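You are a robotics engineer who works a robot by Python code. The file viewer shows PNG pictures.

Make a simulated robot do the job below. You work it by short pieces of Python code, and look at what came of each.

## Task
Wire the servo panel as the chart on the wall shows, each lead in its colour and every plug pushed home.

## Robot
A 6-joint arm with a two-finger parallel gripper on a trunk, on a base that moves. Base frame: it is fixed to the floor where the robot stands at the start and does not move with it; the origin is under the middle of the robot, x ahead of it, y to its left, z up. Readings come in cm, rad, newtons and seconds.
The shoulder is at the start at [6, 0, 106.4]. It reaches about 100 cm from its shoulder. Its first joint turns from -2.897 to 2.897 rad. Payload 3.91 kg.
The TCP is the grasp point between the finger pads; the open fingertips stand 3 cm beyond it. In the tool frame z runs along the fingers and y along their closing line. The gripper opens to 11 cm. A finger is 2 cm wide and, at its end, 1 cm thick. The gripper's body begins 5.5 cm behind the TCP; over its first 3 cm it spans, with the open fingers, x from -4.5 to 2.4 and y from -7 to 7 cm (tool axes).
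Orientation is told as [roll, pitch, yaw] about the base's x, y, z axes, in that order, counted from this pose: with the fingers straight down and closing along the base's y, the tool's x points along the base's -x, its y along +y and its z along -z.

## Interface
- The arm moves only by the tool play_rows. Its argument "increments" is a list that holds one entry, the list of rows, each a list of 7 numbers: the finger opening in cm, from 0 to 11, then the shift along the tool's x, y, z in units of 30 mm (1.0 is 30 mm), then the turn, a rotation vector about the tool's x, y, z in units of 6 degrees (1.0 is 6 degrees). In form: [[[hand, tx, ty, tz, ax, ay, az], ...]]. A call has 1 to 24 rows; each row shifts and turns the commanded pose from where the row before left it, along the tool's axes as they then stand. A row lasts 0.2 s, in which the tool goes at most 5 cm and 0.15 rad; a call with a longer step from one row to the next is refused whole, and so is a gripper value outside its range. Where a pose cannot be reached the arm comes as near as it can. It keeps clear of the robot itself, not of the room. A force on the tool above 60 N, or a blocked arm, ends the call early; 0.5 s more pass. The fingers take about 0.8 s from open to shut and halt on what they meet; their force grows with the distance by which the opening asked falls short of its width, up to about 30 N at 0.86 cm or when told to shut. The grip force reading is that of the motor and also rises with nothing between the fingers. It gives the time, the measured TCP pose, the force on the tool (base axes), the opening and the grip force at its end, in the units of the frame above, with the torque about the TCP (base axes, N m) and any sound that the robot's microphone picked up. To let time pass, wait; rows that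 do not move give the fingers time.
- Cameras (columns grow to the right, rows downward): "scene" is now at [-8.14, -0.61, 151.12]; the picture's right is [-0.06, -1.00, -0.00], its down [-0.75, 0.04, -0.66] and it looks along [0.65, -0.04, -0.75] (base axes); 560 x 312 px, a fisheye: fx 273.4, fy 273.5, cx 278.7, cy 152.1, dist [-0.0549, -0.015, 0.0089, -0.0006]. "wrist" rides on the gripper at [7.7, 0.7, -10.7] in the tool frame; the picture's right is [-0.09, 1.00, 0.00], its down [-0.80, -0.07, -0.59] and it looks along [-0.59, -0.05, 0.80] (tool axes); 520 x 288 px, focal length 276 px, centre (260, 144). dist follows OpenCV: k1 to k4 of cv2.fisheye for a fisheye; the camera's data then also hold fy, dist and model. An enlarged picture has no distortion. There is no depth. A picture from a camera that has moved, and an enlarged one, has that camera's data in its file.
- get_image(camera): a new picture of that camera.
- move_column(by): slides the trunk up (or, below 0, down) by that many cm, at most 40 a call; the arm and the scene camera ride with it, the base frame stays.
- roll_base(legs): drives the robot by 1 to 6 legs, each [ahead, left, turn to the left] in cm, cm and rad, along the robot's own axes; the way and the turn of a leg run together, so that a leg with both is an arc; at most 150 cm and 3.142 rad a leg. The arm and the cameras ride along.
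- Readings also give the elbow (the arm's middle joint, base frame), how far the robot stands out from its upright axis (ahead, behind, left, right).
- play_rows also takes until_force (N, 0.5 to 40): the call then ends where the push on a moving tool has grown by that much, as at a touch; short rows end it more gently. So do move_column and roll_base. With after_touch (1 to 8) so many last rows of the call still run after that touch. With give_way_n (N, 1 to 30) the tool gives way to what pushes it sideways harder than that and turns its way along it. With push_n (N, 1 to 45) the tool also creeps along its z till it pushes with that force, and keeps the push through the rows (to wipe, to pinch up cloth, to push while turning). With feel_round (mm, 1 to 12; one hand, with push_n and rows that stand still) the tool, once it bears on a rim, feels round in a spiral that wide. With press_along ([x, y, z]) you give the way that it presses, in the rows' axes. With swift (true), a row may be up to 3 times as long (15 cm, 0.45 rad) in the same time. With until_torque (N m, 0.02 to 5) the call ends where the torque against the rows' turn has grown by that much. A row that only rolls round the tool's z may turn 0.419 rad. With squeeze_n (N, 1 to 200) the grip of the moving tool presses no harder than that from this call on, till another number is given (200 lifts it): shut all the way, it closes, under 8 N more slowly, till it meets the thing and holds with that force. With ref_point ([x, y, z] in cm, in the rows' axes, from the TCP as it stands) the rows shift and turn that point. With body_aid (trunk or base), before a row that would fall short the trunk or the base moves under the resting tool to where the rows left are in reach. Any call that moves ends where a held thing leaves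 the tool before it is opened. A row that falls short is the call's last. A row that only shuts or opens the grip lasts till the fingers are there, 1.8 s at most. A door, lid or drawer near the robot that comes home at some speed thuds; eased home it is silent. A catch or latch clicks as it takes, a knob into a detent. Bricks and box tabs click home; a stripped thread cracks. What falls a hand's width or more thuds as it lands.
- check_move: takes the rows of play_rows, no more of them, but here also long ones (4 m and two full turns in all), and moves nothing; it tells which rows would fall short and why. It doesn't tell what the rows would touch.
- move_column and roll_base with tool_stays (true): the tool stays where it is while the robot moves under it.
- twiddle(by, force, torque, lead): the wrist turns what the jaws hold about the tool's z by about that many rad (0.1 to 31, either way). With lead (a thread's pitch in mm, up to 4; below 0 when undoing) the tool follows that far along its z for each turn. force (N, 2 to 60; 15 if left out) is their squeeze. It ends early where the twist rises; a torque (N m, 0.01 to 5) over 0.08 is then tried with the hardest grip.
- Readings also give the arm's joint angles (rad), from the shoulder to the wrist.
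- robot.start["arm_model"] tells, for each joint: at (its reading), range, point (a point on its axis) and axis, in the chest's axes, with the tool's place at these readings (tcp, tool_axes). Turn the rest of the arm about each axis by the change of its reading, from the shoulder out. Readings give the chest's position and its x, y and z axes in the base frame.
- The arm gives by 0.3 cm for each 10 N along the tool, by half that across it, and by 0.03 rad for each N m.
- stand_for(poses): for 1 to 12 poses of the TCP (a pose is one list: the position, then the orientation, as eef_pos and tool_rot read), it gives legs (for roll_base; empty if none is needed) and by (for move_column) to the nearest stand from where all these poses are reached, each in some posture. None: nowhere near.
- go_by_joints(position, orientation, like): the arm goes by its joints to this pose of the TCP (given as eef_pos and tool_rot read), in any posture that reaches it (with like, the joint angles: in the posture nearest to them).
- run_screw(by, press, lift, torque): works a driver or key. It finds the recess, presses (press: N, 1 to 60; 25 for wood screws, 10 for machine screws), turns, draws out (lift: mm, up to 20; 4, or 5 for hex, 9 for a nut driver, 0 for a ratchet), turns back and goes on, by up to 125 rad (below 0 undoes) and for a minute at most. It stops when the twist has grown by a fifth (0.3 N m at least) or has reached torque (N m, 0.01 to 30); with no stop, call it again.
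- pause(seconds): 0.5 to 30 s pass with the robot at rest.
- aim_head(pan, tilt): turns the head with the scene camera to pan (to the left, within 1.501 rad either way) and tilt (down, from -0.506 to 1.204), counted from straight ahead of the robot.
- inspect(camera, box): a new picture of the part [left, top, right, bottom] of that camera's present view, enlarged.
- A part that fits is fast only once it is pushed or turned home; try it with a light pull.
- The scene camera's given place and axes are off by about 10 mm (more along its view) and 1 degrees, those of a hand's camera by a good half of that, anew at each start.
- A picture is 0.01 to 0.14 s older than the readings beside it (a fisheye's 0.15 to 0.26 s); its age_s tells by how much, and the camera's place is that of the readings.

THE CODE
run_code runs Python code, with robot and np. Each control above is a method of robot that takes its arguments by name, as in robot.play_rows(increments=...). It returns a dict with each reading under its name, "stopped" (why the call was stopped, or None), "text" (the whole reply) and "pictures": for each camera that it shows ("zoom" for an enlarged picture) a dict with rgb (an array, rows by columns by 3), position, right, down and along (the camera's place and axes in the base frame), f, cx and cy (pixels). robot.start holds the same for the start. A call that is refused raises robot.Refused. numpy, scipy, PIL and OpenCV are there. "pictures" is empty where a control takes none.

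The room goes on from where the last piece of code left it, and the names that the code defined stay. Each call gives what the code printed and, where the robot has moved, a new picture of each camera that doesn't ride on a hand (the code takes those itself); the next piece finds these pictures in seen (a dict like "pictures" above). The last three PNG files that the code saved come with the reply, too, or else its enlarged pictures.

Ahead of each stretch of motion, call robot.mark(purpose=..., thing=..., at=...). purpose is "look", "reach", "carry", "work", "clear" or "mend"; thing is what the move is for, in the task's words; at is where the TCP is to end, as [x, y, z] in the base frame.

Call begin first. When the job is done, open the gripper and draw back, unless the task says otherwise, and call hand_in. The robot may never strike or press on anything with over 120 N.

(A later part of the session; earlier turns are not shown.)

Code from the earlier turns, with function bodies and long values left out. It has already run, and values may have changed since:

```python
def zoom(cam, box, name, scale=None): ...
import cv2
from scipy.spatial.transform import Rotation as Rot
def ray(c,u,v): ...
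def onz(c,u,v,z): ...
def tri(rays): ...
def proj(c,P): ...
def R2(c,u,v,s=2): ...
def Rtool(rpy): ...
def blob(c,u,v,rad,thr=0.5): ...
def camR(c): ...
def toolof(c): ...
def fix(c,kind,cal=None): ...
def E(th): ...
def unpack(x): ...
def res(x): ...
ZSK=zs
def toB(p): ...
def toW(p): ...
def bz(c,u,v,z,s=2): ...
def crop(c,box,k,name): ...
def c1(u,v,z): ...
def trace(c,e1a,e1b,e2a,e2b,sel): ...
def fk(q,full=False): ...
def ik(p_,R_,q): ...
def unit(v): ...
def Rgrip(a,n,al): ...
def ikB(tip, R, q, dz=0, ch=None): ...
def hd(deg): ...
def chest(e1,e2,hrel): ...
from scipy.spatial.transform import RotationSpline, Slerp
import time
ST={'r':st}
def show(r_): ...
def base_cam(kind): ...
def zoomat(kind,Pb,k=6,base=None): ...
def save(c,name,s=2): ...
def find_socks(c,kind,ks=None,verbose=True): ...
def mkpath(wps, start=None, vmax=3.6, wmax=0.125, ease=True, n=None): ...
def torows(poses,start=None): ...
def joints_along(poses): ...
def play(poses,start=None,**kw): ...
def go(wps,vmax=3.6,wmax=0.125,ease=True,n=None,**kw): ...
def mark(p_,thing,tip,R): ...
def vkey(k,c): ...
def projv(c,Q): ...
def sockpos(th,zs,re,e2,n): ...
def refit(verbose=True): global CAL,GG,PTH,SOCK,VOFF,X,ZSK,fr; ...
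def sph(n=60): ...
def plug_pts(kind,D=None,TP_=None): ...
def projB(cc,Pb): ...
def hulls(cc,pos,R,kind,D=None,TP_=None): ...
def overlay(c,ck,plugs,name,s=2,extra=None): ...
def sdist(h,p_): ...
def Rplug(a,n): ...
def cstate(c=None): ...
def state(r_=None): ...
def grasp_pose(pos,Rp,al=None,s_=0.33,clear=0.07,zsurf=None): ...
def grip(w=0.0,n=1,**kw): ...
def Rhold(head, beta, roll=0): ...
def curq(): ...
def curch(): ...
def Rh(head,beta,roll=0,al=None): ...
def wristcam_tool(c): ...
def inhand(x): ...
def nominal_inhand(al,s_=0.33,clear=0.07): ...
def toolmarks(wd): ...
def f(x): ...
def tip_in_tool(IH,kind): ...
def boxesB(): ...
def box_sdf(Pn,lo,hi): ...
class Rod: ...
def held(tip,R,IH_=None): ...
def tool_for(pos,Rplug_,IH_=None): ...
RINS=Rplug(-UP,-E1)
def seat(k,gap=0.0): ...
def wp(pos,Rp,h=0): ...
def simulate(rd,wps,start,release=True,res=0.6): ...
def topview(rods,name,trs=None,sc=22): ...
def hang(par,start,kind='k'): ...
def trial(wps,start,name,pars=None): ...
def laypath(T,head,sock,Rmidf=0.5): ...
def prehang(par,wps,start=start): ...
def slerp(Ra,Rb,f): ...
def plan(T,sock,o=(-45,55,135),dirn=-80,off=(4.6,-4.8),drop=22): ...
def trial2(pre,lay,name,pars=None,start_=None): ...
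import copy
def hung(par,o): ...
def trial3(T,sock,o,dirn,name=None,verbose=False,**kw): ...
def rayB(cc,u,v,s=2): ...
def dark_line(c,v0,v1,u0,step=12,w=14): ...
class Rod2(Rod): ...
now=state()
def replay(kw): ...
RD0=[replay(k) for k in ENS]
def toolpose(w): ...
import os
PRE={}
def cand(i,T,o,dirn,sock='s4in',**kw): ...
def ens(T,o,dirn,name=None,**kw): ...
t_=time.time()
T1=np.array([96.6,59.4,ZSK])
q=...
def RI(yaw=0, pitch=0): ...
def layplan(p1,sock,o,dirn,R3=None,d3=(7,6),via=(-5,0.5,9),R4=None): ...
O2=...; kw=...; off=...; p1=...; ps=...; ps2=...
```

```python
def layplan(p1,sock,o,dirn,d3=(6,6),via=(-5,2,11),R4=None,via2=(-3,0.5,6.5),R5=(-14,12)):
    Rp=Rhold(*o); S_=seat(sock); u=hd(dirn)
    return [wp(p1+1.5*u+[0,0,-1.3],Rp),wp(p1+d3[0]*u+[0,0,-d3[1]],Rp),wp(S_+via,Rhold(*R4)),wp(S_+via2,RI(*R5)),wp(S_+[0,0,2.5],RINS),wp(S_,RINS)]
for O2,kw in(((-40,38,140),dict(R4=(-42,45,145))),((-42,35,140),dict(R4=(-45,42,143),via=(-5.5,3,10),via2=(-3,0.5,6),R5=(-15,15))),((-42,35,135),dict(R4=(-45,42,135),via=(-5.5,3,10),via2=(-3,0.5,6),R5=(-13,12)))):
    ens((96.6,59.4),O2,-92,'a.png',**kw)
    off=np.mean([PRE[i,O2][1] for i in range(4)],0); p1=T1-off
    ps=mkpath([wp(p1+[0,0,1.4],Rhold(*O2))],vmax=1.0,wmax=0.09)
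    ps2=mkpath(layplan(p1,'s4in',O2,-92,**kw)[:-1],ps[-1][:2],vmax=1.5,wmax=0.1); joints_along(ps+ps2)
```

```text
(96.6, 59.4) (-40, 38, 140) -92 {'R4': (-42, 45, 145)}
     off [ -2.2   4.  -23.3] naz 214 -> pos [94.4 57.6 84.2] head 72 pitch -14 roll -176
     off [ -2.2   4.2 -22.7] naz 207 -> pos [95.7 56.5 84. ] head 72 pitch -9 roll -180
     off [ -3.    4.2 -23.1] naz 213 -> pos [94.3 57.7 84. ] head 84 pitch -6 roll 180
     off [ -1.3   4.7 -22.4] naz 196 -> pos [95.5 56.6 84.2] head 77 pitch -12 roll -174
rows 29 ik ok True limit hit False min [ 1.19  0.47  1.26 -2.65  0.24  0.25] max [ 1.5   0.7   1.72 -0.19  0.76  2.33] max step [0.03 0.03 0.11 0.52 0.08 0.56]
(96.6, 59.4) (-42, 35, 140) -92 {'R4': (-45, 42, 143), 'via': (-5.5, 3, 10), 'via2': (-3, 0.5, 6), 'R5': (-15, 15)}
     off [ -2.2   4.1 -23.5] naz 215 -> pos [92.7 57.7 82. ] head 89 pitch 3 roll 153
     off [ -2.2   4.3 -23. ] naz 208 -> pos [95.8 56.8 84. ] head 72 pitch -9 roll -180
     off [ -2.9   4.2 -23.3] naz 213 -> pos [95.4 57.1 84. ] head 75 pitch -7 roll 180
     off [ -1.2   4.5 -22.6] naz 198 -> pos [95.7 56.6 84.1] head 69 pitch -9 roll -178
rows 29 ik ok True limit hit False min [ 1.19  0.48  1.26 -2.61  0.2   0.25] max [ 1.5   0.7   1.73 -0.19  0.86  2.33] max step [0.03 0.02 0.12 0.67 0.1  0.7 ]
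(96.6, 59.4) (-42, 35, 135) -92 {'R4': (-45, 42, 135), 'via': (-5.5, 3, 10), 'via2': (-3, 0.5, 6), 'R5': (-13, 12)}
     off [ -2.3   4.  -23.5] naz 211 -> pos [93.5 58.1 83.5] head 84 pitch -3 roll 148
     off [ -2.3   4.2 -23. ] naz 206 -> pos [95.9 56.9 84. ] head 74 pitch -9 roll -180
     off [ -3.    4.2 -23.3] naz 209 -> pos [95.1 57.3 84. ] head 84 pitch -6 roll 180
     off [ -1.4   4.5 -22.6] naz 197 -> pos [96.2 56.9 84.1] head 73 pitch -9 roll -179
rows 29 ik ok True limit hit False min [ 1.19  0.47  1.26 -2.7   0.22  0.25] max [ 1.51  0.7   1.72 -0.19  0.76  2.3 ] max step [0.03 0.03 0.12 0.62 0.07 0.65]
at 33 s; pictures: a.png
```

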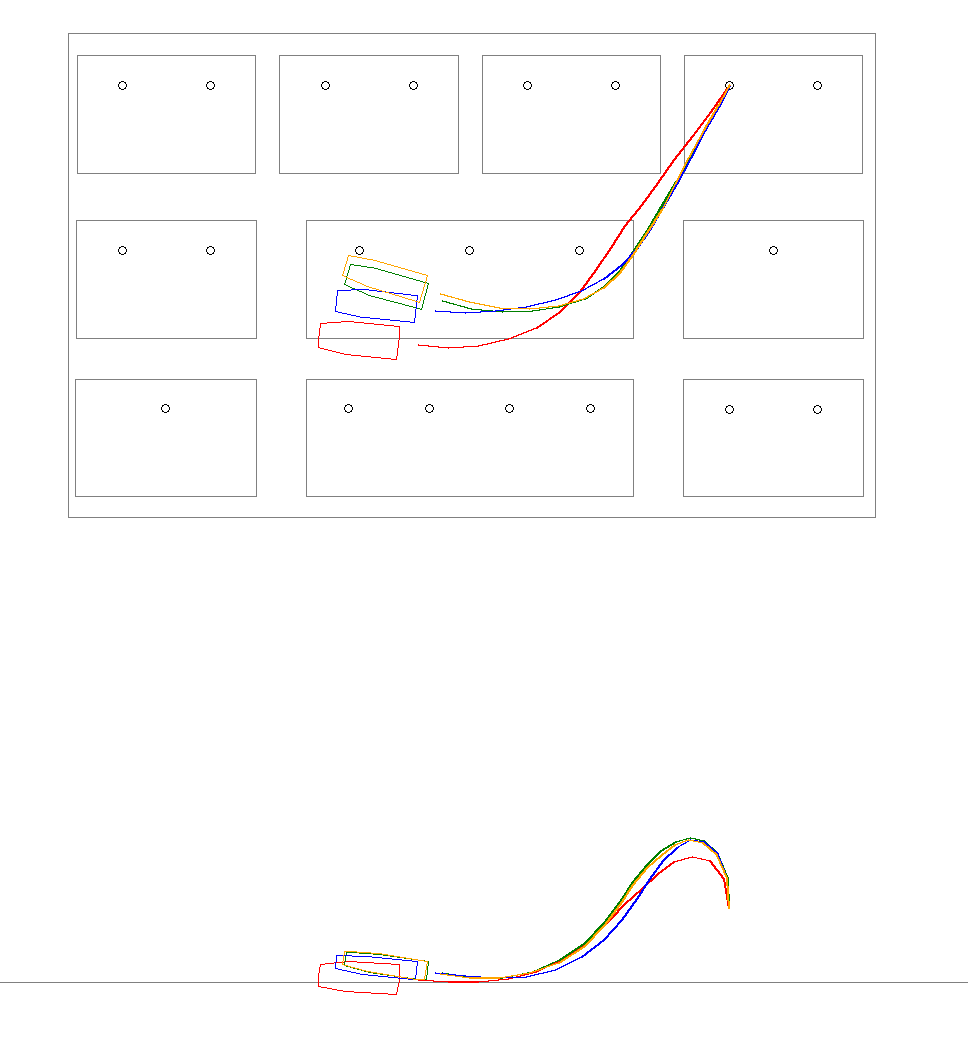

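```python
def mkpathJ(wps,start=None,vmax=3.6,wmax=0.125,jmax=0.25,ease=True,q0=None):
    start=start or state()
    dense=mkpath(wps,start,vmax/4,wmax/4,ease=False); q=curq() if q0 is None else q0; ch=curch(); q,_=ikB(*start,q,0,ch)
    prev=start; ds=[]
    for t,R,h in dense:
        q2,ok=ikB(t,R,q,0,ch); ds.append(max(0.25,np.abs(q2-q).max()/jmax)); q=q2
    ss=np.r_[0,np.cumsum(ds)]; L=ss[-1]
    P_=np.array([start[0]]+[d[0] for d in dense]); sl=Slerp(ss,Rot.from_matrix([start[1]]+[d[1] for d in dense])); hs=np.r_[ST.get('hand',11),[d[2] for d in dense]]
    N=max(int(np.ceil(L-1e-6)),1); w_=np.ones(N)
    if ease:
        N=max(N,2)
        while True:
            w_=np.minimum(1,np.minimum((np.arange(N)+1)*0.4+0.05,(N-np.arange(N))*0.35+0.05))
            if L/w_.sum()<=1.05: break
            N+=1
    us=np.minimum(np.cumsum(w_)/w_.sum()*L,L)
    return [(np.array([np.interp(u,ss,P_[:,i]) for i in range(3)]),sl(u).as_matrix(),float(np.interp(u,ss,hs))) for u in us]
def go(wps,vmax=3.6,wmax=0.125,ease=True,jmax=0.25,**kw):
    s0=state(); ps=mkpathJ(wps,s0,vmax,wmax,jmax,ease)
    assert joints_along(ps)
    return play(ps,s0,**kw)
O2=(-40,38,140); T1=np.array([97.0,59.5,ZSK])
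off=np.array([-1.8,4.4,-23.1]); p1=T1-off
r=go([wp(p1+[0,0,1.3],Rhold(*O2))],vmax=0.8,wmax=0.08)
time.sleep(1.5)
S=base_cam('scene'); c3=zoomat('scene',T1+[0,0,3],8,S); save((np.clip(c3['rgb']/255.,0,1)**0.7*255).astype(np.uint8),'b.png')
Wc=base_cam('wrist'); save(Wc,'c.png')
```

```text
rows 6 ik ok True limit hit False min [ 1.19  0.47  1.43 -2.28  0.6   1.15] max [ 1.27  0.49  1.59 -1.44  0.7   1.89] max step [0.02 0.01 0.04 0.2  0.04 0.18]
t=35.1 tip [ 98.73  54.93 107.46] z [ 0.978 -0.207  0.003] y [ 0.181  0.85  -0.494] F [-1.1 -0.1  0.4] w 1.4 gf 29.9 q [ 1.27  0.48  1.59 -2.29  0.7   1.91] stop: None
    ["joints allow a turn about the tool's z of: [1.047, -4.887]"]
    err [ 0.07 -0.06  0.05] [ 0.006 -0.004  0.005]
at 36 s; pictures: scene, b.png, c.png
```

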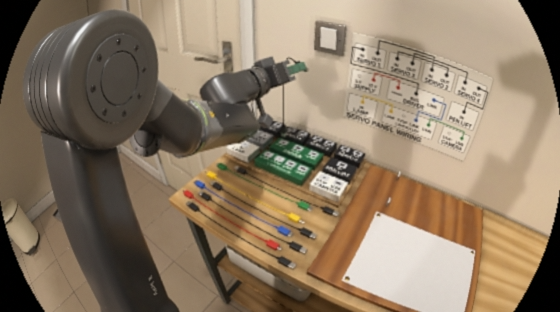

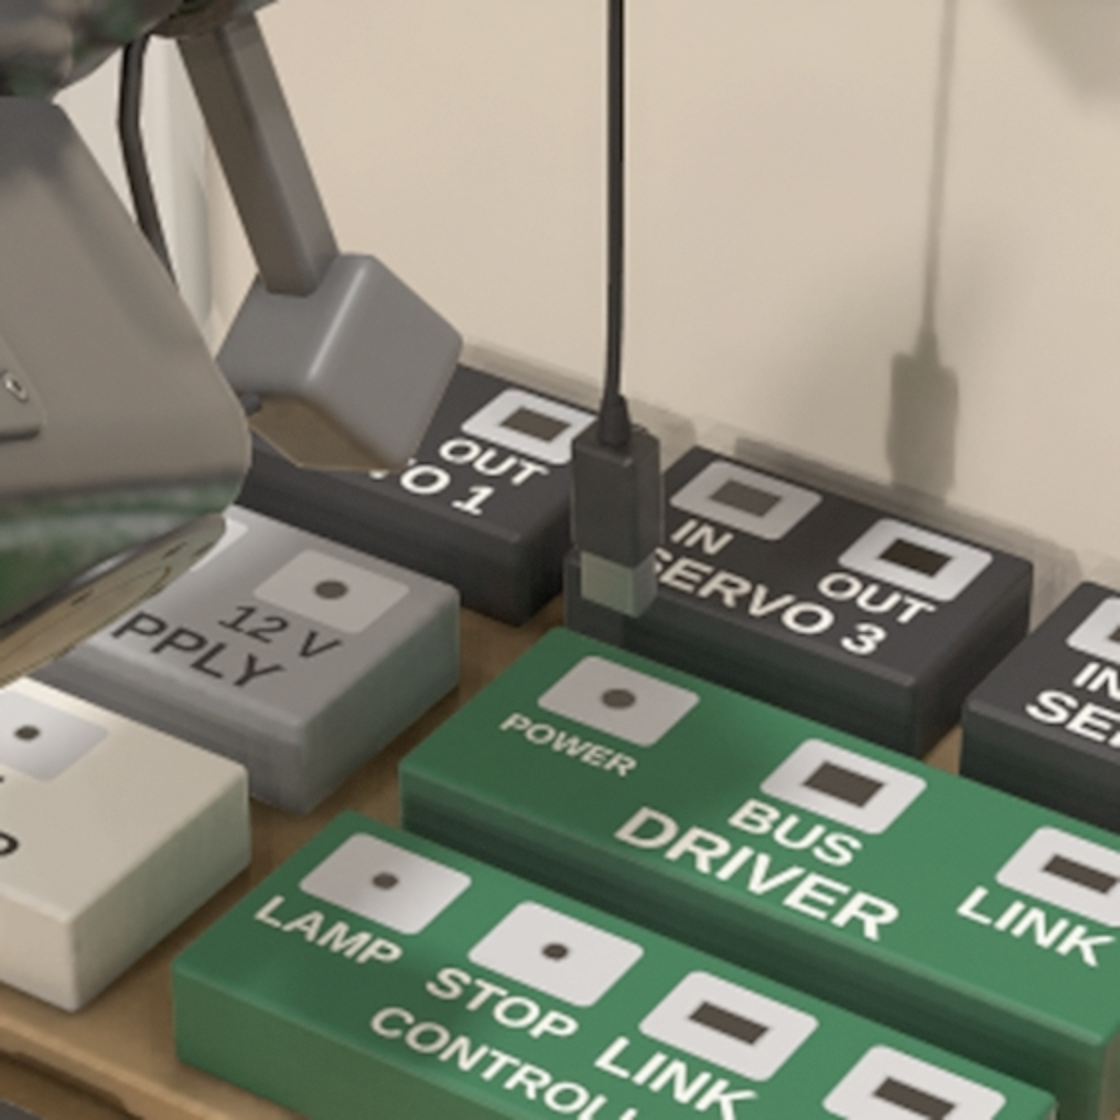

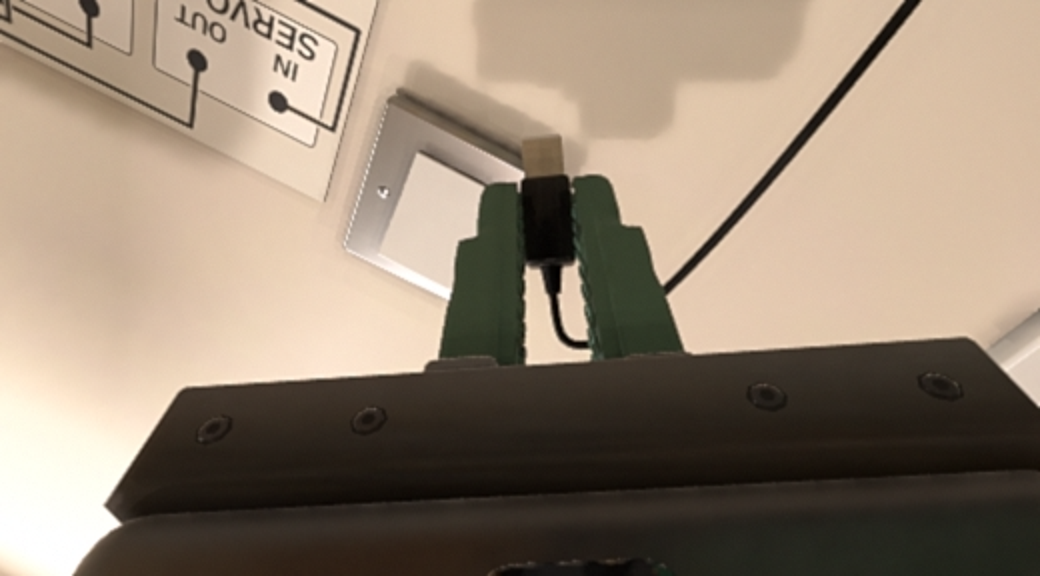

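```python
def hang_tri():
    tt,Rt_=state(); pp_,Rp_=held(tt,Rt_)
    c6=zoomat('scene',pp_+[0,3,-4],7); cz=robot.inspect(camera='wrist',box=[330,0,510,100])['pictures']['zoom']
    return c6,cz,tt,Rt_
c6,cz,tt,Rt_=hang_tri(); pp_,Rp_=held(tt,Rt_)
overlay(c6,'s',[(pp_,Rp_,'k')],'a.png'); save(cz,'b.png')
cs3=fix(c3,'s')
for z_ in (84.5,85,85.5): 
    print(bz(cs3,618,606,z_))
```

```text
[98.898 59.568 84.5  ]
[98.272 59.186 85.   ]
[97.646 58.804 85.5  ]
at 36 s; pictures: a.png, b.png
```

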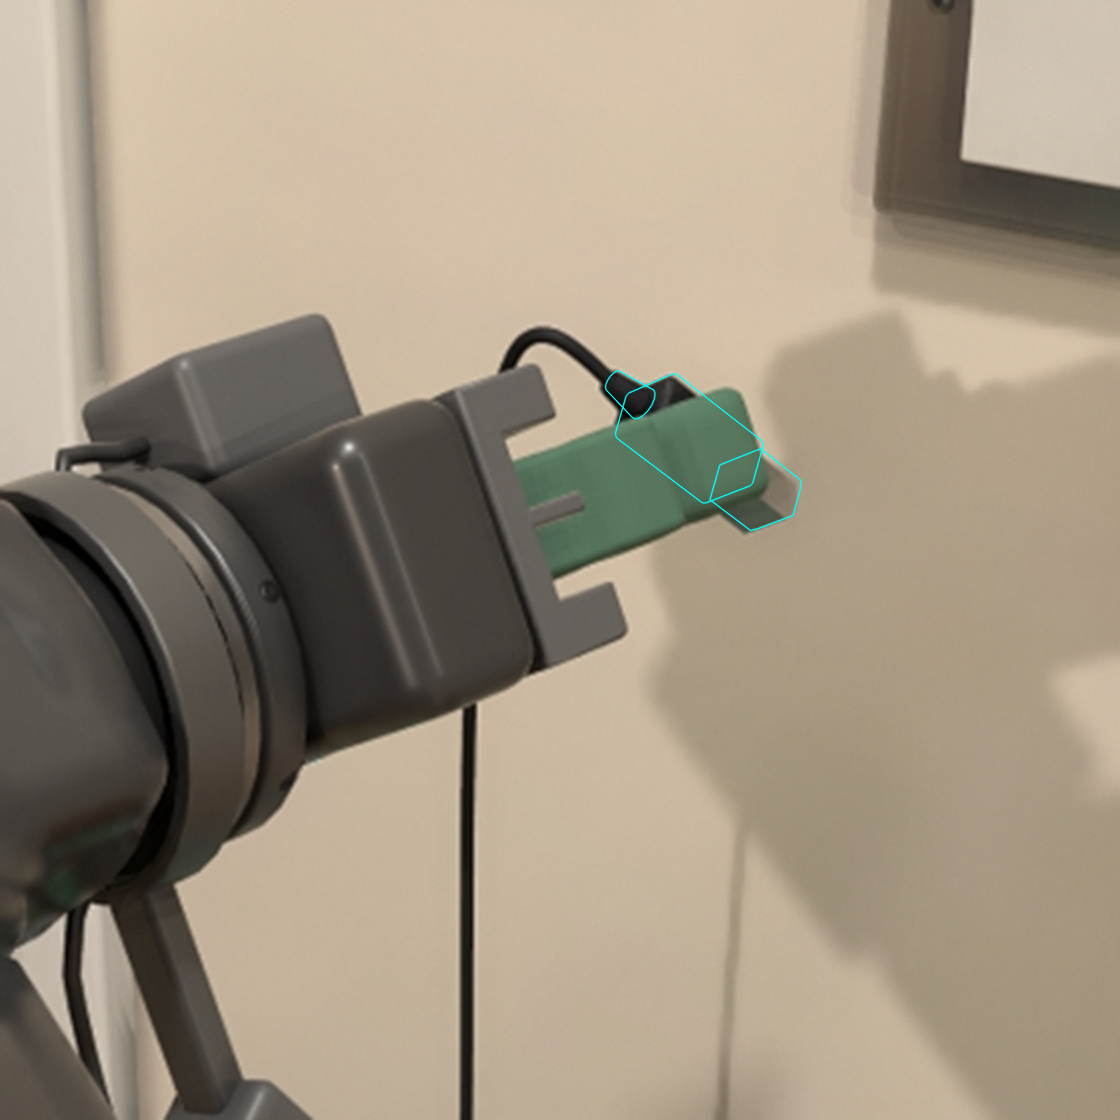

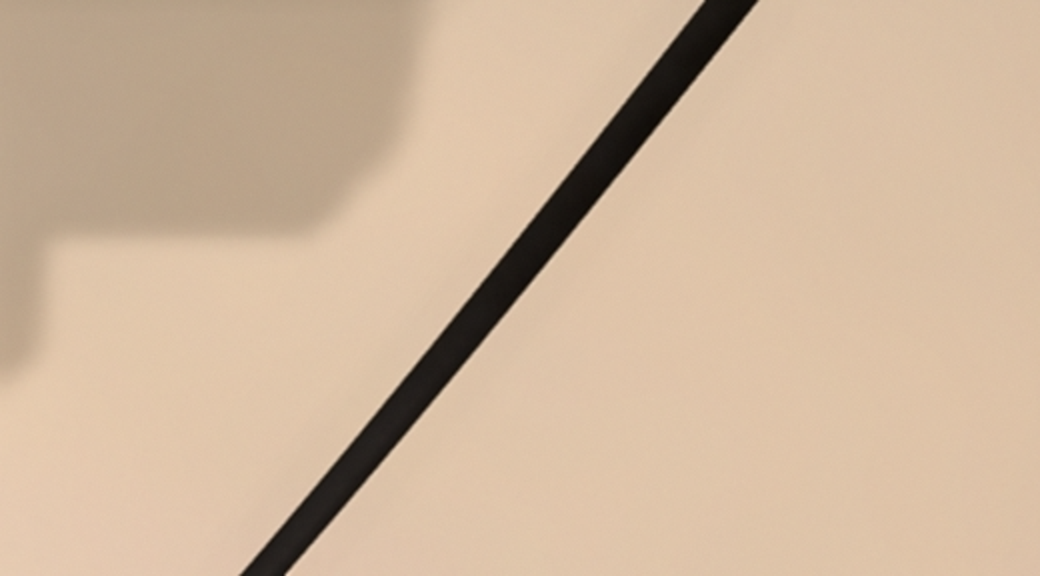

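```python
ls=dark_line(c6,360,556,234); lw=dark_line(cz,4,284,364,step=10,w=24)
cs6=fix(c6,'s'); czw=fix(cz,'w'); tcp=tt-3*Rt_[:,2]
for uv in lw[::4]:
    ow,dw=rayB(czw,*uv,1); ts=np.linspace(10,25,600); Q=ow+ts[:,None]*dw; q=projB(cs6,Q); e=q[:,0]-0.5-np.interp(q[:,1],ls[:,1],ls[:,0]); i=np.abs(e).argmin(); print(Q[i].round(2),q[i].round(0),'tool',(Rt_.T@(Q[i]-tcp)).round(2),'cm per px',round(abs((ts[i+5]-ts[i])/(e[i+5]-e[i])),2))
print(pp_)
now2=(tt,Rt_)
def drawrod(im,c,ck,rd,col,s=2):
    cv2.polylines(im,[((projB(fix(c,ck),rd.prev[:rd.N+1])*s-.5)*16).astype(np.int32)],False,col,1,cv2.LINE_AA,4)
def replay2(kw):
    rd=replay(kw); simulate(rd,[now2+(0,)],now,release=False,res=1.0)
    for i in range(10): rd.step(*held(*now2),tool=toolpose(now2),damp=0.01)
    tipL=rd.pc+2.53*rd.Re[:,0]; n_=rd.Re[:,2]; print('     then tip',tipL.round(1),'n az %.0f'%(np.degrees(np.arctan2(n_[1],n_[0]))%360)); return rd
Wc=base_cam('wrist')
ima=overlay(c6,'s',[],None); imb=overlay(Wc,'w',[],None)
cols=[(255,0,0),(0,200,0),(0,0,255),(255,128,0),(200,0,200)]
RR=[]
for kw,col in zip([dict(fr=15,EI=100),dict(fr=25,EI=80,k0=8),dict(fr=30,EI=70,k0=8,N=11),dict(fr=10,EI=80,k0=8,fing=0.6),dict(fr=20,EI=70,k0=8,gj=.3)],cols):
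    rd=replay2(kw); RR.append(rd); drawrod(ima,c6,'s',rd,col); drawrod(imb,Wc,'w',rd,col)
save(ima,'a.png',1); save(imb,'b.png',1)
```

```text
[97.54 59.05 99.44] [234. 408.] tool [5.08 7.32 0.81] cm per px 0.23
[97.53 59.05 99.99] [234. 396.] tool [4.61 7.05 0.8 ] cm per px 0.23
[ 97.53  59.04 100.57] [235. 383.] tool [4.1  6.76 0.79] cm per px 0.23
[ 97.5   59.02 101.19] [235. 369.] tool [3.58 6.43 0.77] cm per px 0.22
[ 97.42  58.98 101.84] [235. 355.] tool [3.04 6.06 0.7 ] cm per px 0.21
[ 97.29  58.92 102.51] [235. 341.] tool [2.5  5.65 0.58] cm per px 0.21
[ 97.13  58.83 103.22] [235. 326.] tool [1.94 5.19 0.44] cm per px 0.21
[ 98.872  55.031 107.805]
{'fr': 15, 'EI': 100} [2.8 3.3 3.8 4.1 4.3 4.4] tip [99.1 58.3 84.8] n az 170
     then tip [96.1 59.  84.5] n az 218
{'fr': 25, 'EI': 80, 'k0': 8} [3.3 3.7 4.2 4.5 4.7 4.8] tip [99.5 58.1 85.5] n az 152
     then tip [97.  59.2 85.3] n az 181
{'fr': 30, 'EI': 70, 'k0': 8, 'N': 11} [3.  3.8 4.2 4.6 4.8 5. ] tip [99.9 58.3 85.8] n az 154
     then tip [97.5 59.  85.6] n az 171
{'fr': 10, 'EI': 80, 'k0': 8, 'fing': 0.6} [3.3 3.7 4.1 4.4 4.5 4.6] tip [98.6 58.  85.3] n az 176
     then tip [95.8 59.4 85.3] n az 212
{'fr': 20, 'EI': 70, 'k0': 8, 'gj': 0.3} [3.3 3.6 4.1 4.4 4.5 4.6] tip [98.8 57.8 85.2] n az 159
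     then tip [96.3 58.8 85. ] n az 184
at 36 s; pictures: a.png, b.png
```

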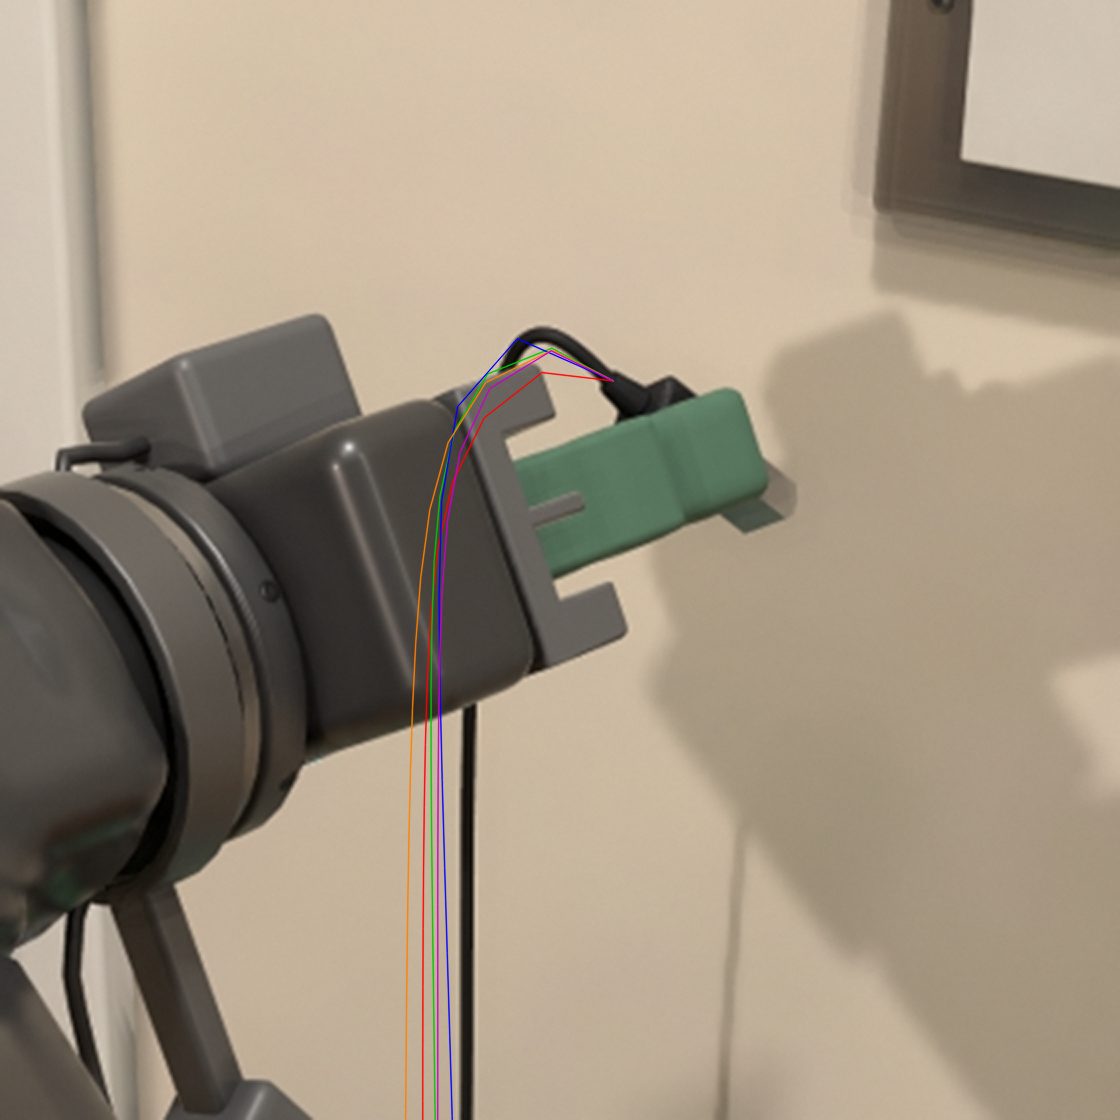

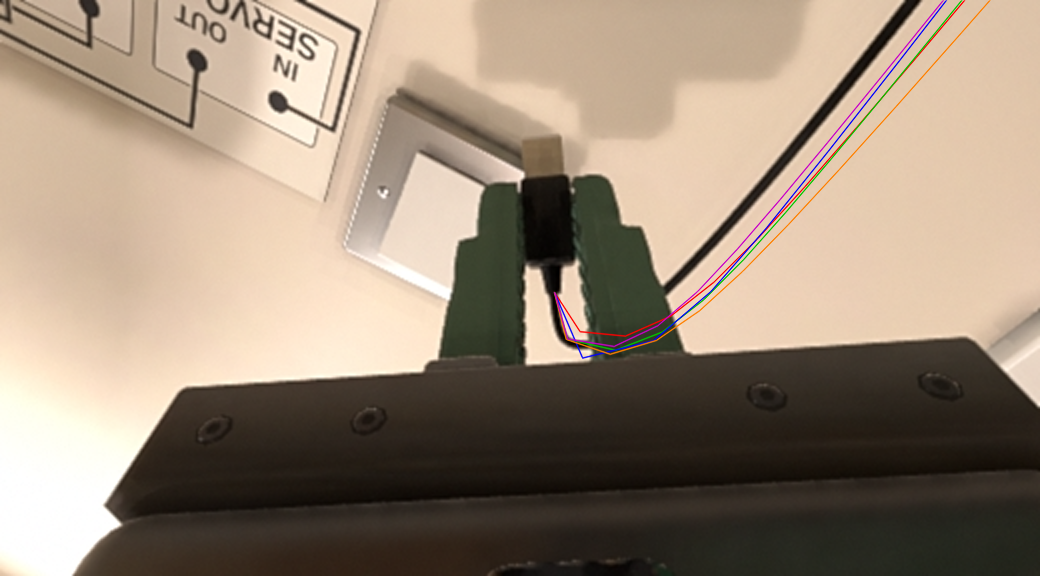

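```python
ima=overlay(c6,'s',[],None); imb=overlay(Wc,'w',[],None)
RR=[]; ENS=[dict(fr=12,EI=45,k0=100,N=15),dict(fr=18,EI=35,k0=100,N=15,mu=1.0),dict(fr=18,EI=50,k0=100,N=15,mp=20),dict(fr=10,EI=35,k0=100,N=15,gj=.4,mu=0.6),dict(fr=25,EI=70,k0=100,N=15,mp=35)]
print('obs: 99.8 58.6 84.6, 161; then 97.9 59.0 85.3, 182')
for kw,col in zip(ENS,cols):
    rd=replay2(kw); RR.append(rd); drawrod(ima,c6,'s',rd,col); drawrod(imb,Wc,'w',rd,col)
save(ima,'a.png',1); save(imb,'b.png',1)
```

```text
obs: 99.8 58.6 84.6, 161; then 97.9 59.0 85.3, 182
{'fr': 12, 'EI': 45, 'k0': 100, 'N': 15} [3.5 3.8 4.2 4.4 4.5 4.5] tip [99.  57.1 85.2] n az 152
     then tip [96.2 58.4 85.2] n az 188
{'fr': 18, 'EI': 35, 'k0': 100, 'N': 15, 'mu': 1.0} [3.5 3.8 4.2 4.4 4.5 4.5] tip [99.  56.9 85.1] n az 149
     then tip [96.8 58.1 85.1] n az 164
{'fr': 18, 'EI': 50, 'k0': 100, 'N': 15, 'mp': 20} [3.5 3.8 4.2 4.5 4.6 4.6] tip [99.1 56.8 85.1] n az 150
     then tip [96.4 58.3 85. ] n az 178
{'fr': 10, 'EI': 35, 'k0': 100, 'N': 15, 'gj': 0.4, 'mu': 0.6} [3.5 3.8 4.1 4.2 4.3 4.3] tip [98.7 56.7 85. ] n az 155
     then tip [96.2 58.4 85. ] n az 181
{'fr': 25, 'EI': 70, 'k0': 100, 'N': 15, 'mp': 35} [3.5 3.9 4.3 4.6 4.7 4.6] tip [99.1 56.9 85.1] n az 150
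     then tip [96.4 58.2 85. ] n az 178
at 36 s; pictures: a.png, b.png
```

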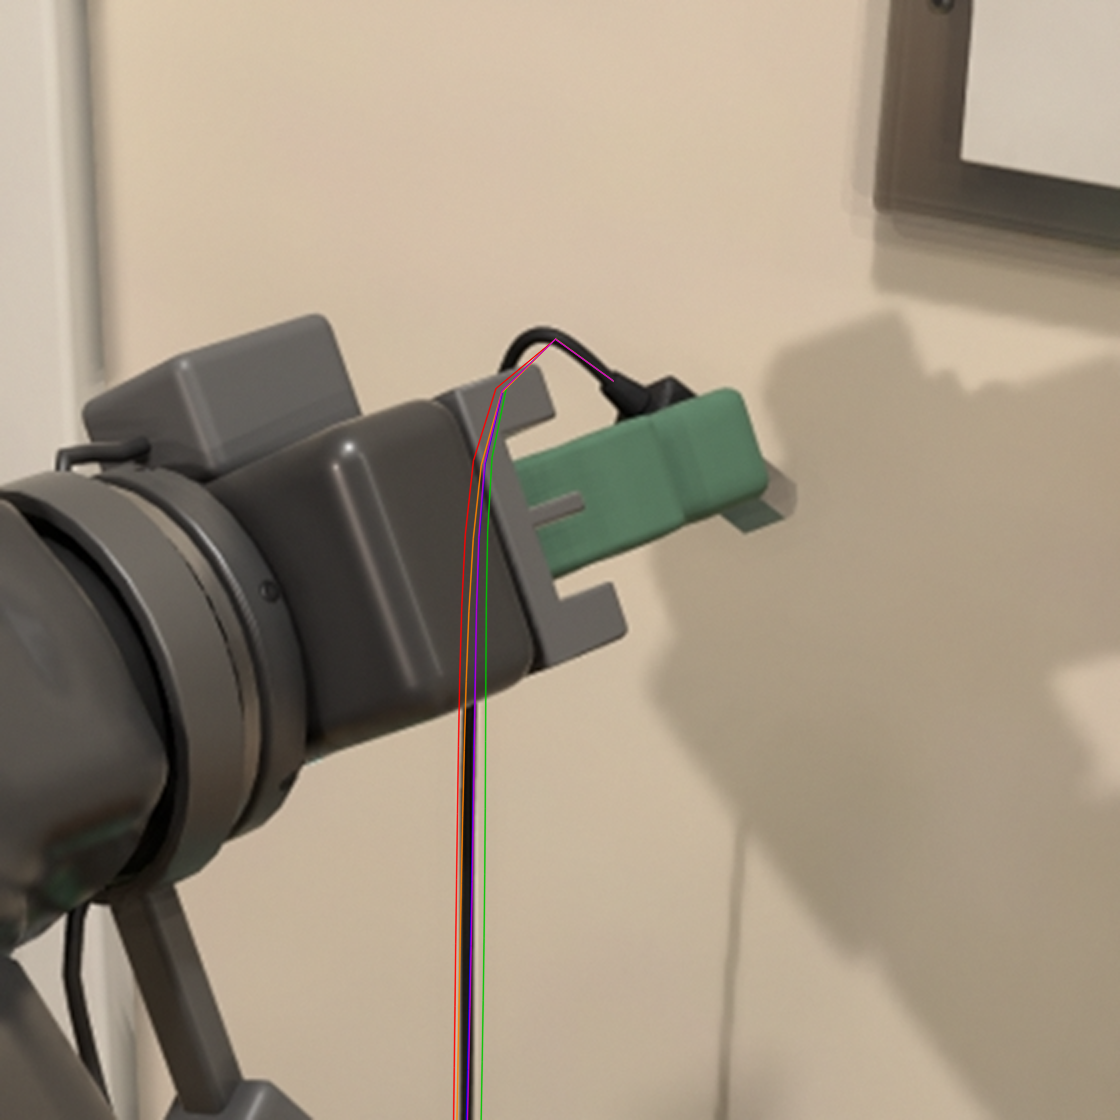

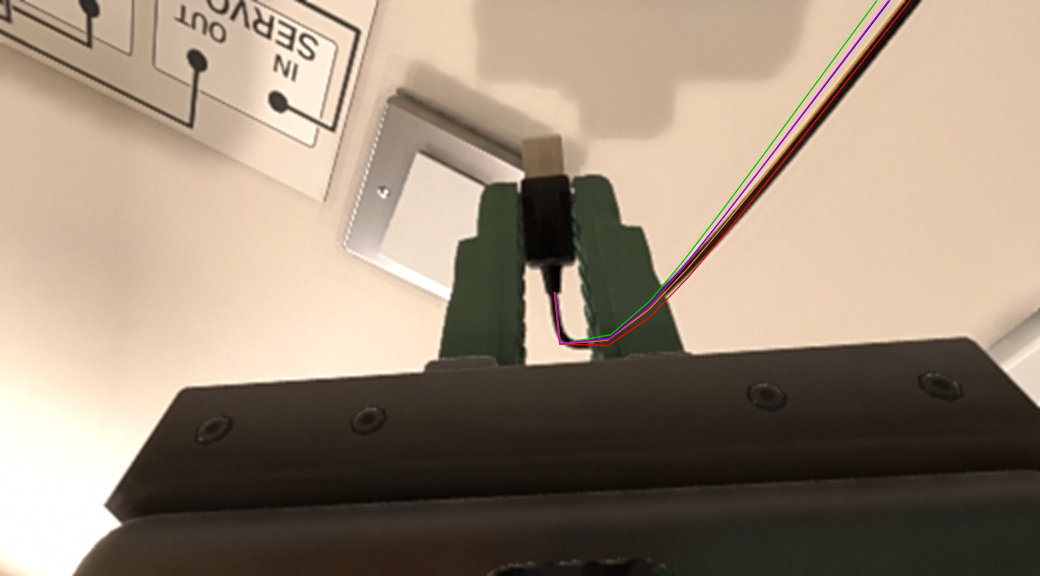

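```python
RD0=RR; now=now2; PRE={}
def layplan(p1,sock,o,dirn,d3=(6,6),via=(-4,2,11),R4=(-42,45,145),via2=(-2.5,0.5,6.5),R5=(-14,12)):
    Rp=Rhold(*o); S_=seat(sock); u=hd(dirn)
    return [wp(p1+1.5*u+[0,0,-1.3],Rp),wp(p1+d3[0]*u+[0,0,-d3[1]],Rp),wp(S_+via,Rhold(*R4)),wp(S_+via2,RI(*R5)),wp(S_+[0,0,2.5],RINS),wp(S_,RINS)]
t_=time.time()
ens((96.6,59.4),O2,-92,'a.png')
ens((96.6,59.4),O2,-110,'b.png',via=(-6,2,11))
ens((96.6,59.4),(-5,40,130),-95,'c.png',R4=(-25,45,140))
print(time.time()-t_)
```

```text
(96.6, 59.4) (-40, 38, 140) -92 {}
     off [ -2.8   3.3 -22.7] naz 189 -> pos [99.  58.2 83.8] head 159 pitch -5 roll 0
     off [ -2.2   3.1 -22.8] naz 164 -> pos [98.9 57.6 84.1] head 119 pitch -12 roll 50
     off [ -2.5   3.3 -22.8] naz 179 -> pos [98.5 57.5 83.9] head 133 pitch -8 roll 11
     off [ -2.7   3.3 -22.8] naz 182 -> pos [98.9 58.4 83.8] head 165 pitch -4 roll 0
     off [ -2.5   3.2 -22.8] naz 179 -> pos [99.  57.4 83.8] head 140 pitch -5 roll 6
(96.6, 59.4) (-40, 38, 140) -110 {'via': (-6, 2, 11)}
     off [ -2.8   3.3 -22.7] naz 189 -> pos [94.7 57.7 84. ] head 85 pitch -6 roll -180
     off [ -2.2   3.1 -22.8] naz 164 -> pos [98.4 57.4 84.3] head 127 pitch -11 roll 48
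     off [ -2.5   3.3 -22.8] naz 179 -> pos [99.2 58.  83.8] head 152 pitch -5 roll 3
     off [ -2.7   3.3 -22.8] naz 182 -> pos [93.8 57.9 83.6] head 96 pitch -1 roll 158
     off [ -2.5   3.2 -22.8] naz 179 -> pos [99.1 57.6 83.8] head 144 pitch -5 roll 6
(96.6, 59.4) (-5, 40, 130) -95 {'R4': (-25, 45, 140)}
     off [ -4.2   1.1 -22.6] naz 228 -> pos [95.9 56.7 83.9] head 69 pitch -3 roll -180
     off [ -3.9   1.  -22.7] naz 205 -> pos [97.  57.1 84.2] head 72 pitch -8 roll -165
     off [ -3.9   1.  -22.7] naz 220 -> pos [95.8 56.6 83.9] head 71 pitch -1 roll -176
     off [ -4.    0.8 -22.7] naz 222 -> pos [95.5 56.4 84.3] head 74 pitch -9 roll -146
     off [ -4.    1.  -22.7] naz 220 -> pos [95.8 56.6 84. ] head 70 pitch -4 roll -180
10.161454916000366
at 36 s; pictures: a.png, b.png, c.png
```

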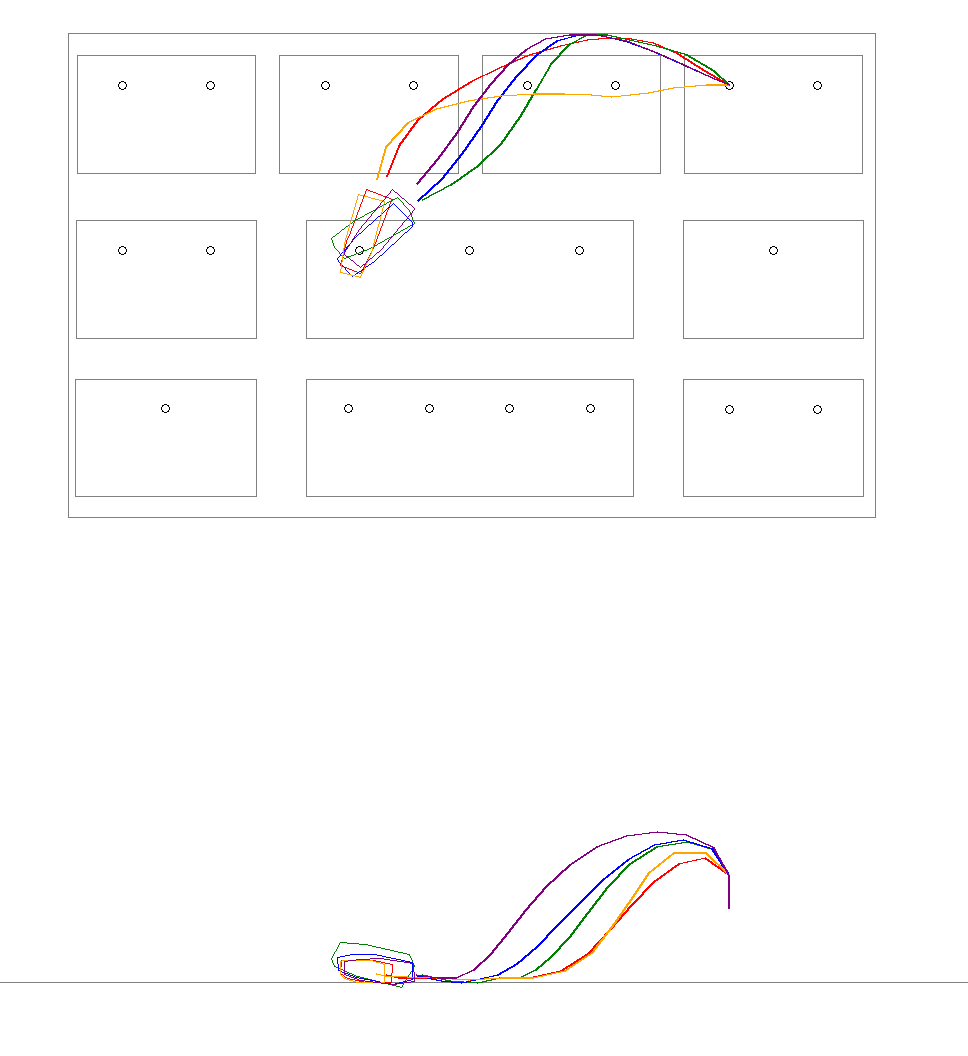

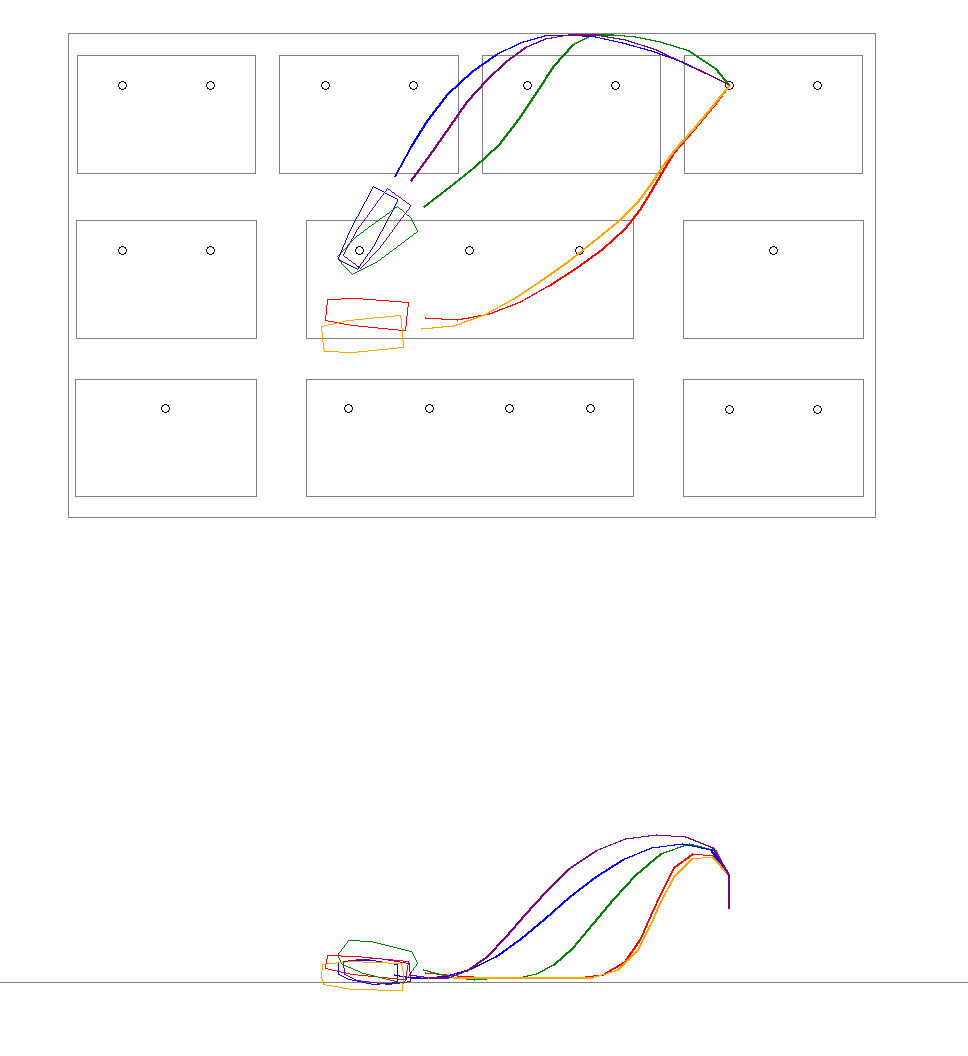

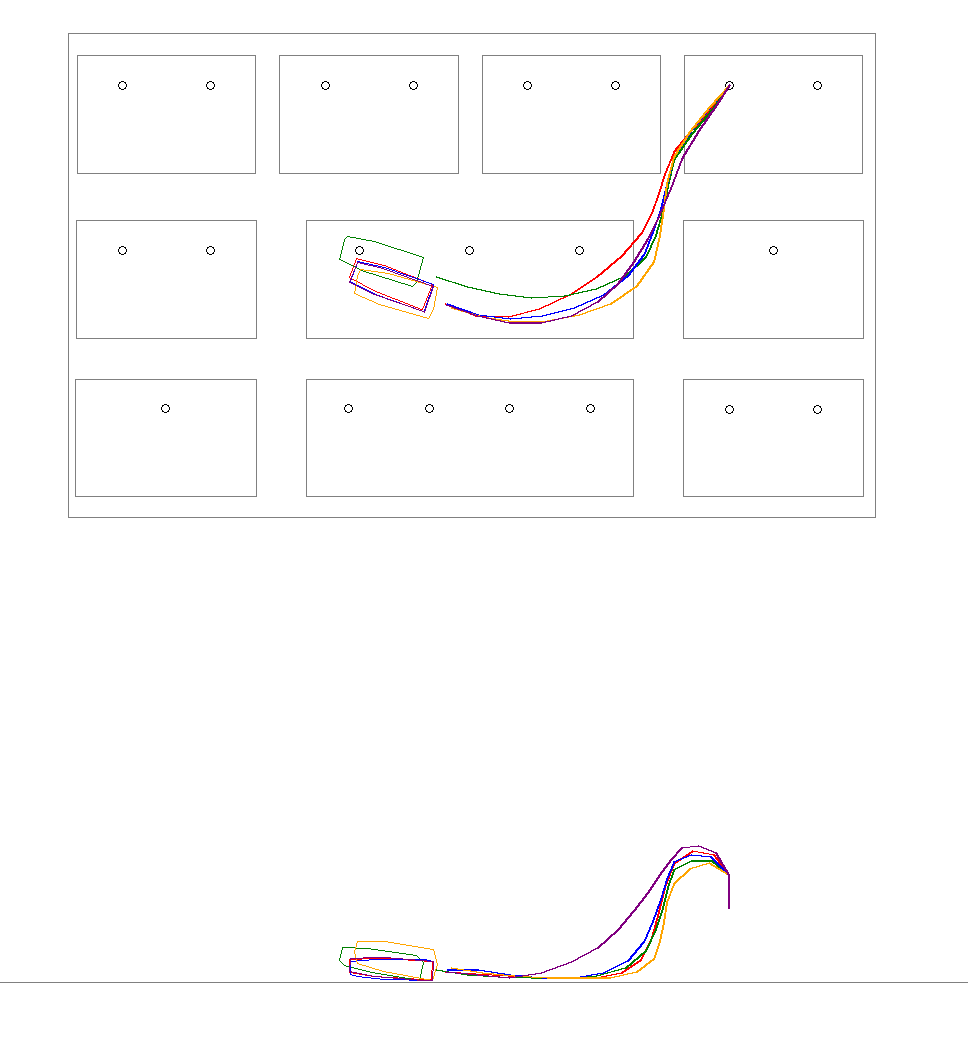

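```python
def good(rd,box=(94.3,98.4,47,60)):
    a=rd.Re[:,0]; h=np.degrees(np.arctan2(a[1],a[0])); pt=np.degrees(np.arcsin(a[2])); ro=np.degrees(np.arccos(abs(rd.Re[2,2])))
    return (box[0]<rd.pc[0]<box[1]) and (box[2]<rd.pc[1]<box[3]) and 20<h<112 and abs(pt)<13 and ro<28 and rd.pc[2]>ZSK+.4
def ens(T,o,dirn,name=None,**kw):
    rods=[]; out=[]
    for i in range(len(RD0)):
        rd,s_=cand(i,T,o,dirn,**kw); rods.append(rd); out.append(s_)
    print(sum(good(x) for x in rods),T,o,dirn,kw); print('    '+'\n    '.join(out))
    if name: topview(rods,name)
t_=time.time()
ens((98.0,58.0),O2,-130,'a.png',d3=(5,6),via=(-8,3,11),via2=(-4,0.5,6.5))
ens((98.0,57.0),O2,-140,'b.png',d3=(5,6),via=(-8,3,11),via2=(-4,0.5,6.5))
ens((98.0,58.5),(-30,42,135),-120,'c.png',d3=(5,6),via=(-7,3,11),R4=(-35,48,140),via2=(-3.5,0.5,6.5))
ens((96.6,59.4),(-10,65,125),-95,None,R4=(-25,70,140),R5=(5,0))
ens((97,59.4),(-5,55,110),-100,None,R4=(-25,65,135),R5=(0,0),via=(-5,2,11))
print(time.time()-t_)
```

```text
5 (98.0, 58.0) (-40, 38, 140) -130 {'d3': (5, 6), 'via': (-8, 3, 11), 'via2': (-4, 0.5, 6.5)}
    off [ -2.8   3.3 -22.7] naz 189 -> pos [95.7 56.8 83.9] head 73 pitch -4 roll -180
    off [ -2.2   3.1 -22.8] naz 164 -> pos [96.1 56.8 84. ] head 66 pitch -6 roll -174
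    off [ -2.5   3.3 -22.8] naz 179 -> pos [96.3 56.4 83.9] head 62 pitch -1 roll -180
    off [ -2.7   3.3 -22.8] naz 182 -> pos [95.2 57.4 84. ] head 77 pitch -6 roll -180
    off [ -2.5   3.2 -22.8] naz 179 -> pos [96.5 56.3 83.9] head 61 pitch -0 roll -180
4 (98.0, 57.0) (-40, 38, 140) -140 {'d3': (5, 6), 'via': (-8, 3, 11), 'via2': (-4, 0.5, 6.5)}
    off [ -2.8   3.3 -22.7] naz 189 -> pos [95.6 56.2 83.9] head 69 pitch -4 roll -180
    off [ -2.2   3.1 -22.8] naz 164 -> pos [96.3 55.6 84. ] head 65 pitch -4 roll -180
    off [ -2.5   3.3 -22.8] naz 179 -> pos [96.2 55.5 84. ] head 55 pitch -5 roll -180
    off [ -2.7   3.3 -22.8] naz 182 -> pos [94.9 55.5 84.5] head 53 pitch -19 roll -133
    off [ -2.5   3.2 -22.8] naz 179 -> pos [96.3 55.4 83.9] head 47 pitch -0 roll -180
4 (98.0, 58.5) (-30, 42, 135) -120 {'d3': (5, 6), 'via': (-7, 3, 11), 'R4': (-35, 48, 140), 'via2': (-3.5, 0.5, 6.5)}
    off [ -3.4   2.8 -22.4] naz 201 -> pos [95.6 57.1 83.9] head 73 pitch -3 roll -180
    off [ -3.1   2.6 -22.6] naz 177 -> pos [96.6 56.7 84.2] head 65 pitch -7 roll -159
    off [ -3.1   2.6 -22.6] naz 192 -> pos [96.6 56.5 83.9] head 64 pitch -3 roll -180
    off [ -3.3   2.6 -22.6] naz 194 -> pos [96.3 56.1 84.2] head 54 pitch -2 roll -98
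    off [ -3.1   2.6 -22.6] naz 191 -> pos [96.8 56.4 83.9] head 61 pitch -0 roll -180
4 (96.6, 59.4) (-10, 65, 125) -95 {'R4': (-25, 70, 140), 'R5': (5, 0)}
    off [ -3.4   1.5 -21.4] naz 224 -> pos [96.9 56.6 84.2] head 76 pitch -9 roll -159
    off [ -3.4   1.4 -21.5] naz 203 -> pos [96.2 56.  84.3] head 81 pitch -10 roll -147
    off [ -3.1   1.2 -21.6] naz 216 -> pos [95.8 56.2 83.9] head 87 pitch -0 roll -180
    off [ -3.    1.3 -21.5] naz 215 -> pos [95.4 56.2 84.2] head 87 pitch -8 roll -164
    off [ -3.1   1.2 -21.6] naz 216 -> pos [96.  56.1 84. ] head 77 pitch -6 roll -180
2 (97, 59.4) (-5, 55, 110) -100 {'R4': (-25, 65, 135), 'R5': (0, 0), 'via': (-5, 2, 11)}
    off [ -4.    0.8 -21.8] naz 237 -> pos [96.4 56.4 84.3] head 71 pitch -9 roll -146
    off [ -3.9   0.7 -21.9] naz 217 -> pos [96.9 56.  84.1] head 57 pitch -2 roll -91
    off [ -3.7   0.6 -22. ] naz 230 -> pos [95.7 56.4 83.9] head 81 pitch -1 roll -175
    off [ -3.7   0.5 -22. ] naz 232 -> pos [96.1 56.3 84.3] head 68 pitch -6 roll -133
    off [ -3.7   0.6 -22. ] naz 230 -> pos [96.  56.3 83.9] head 69 pitch -0 roll -180
18.24297595024109
at 36 s; pictures: a.png, b.png, c.png
```

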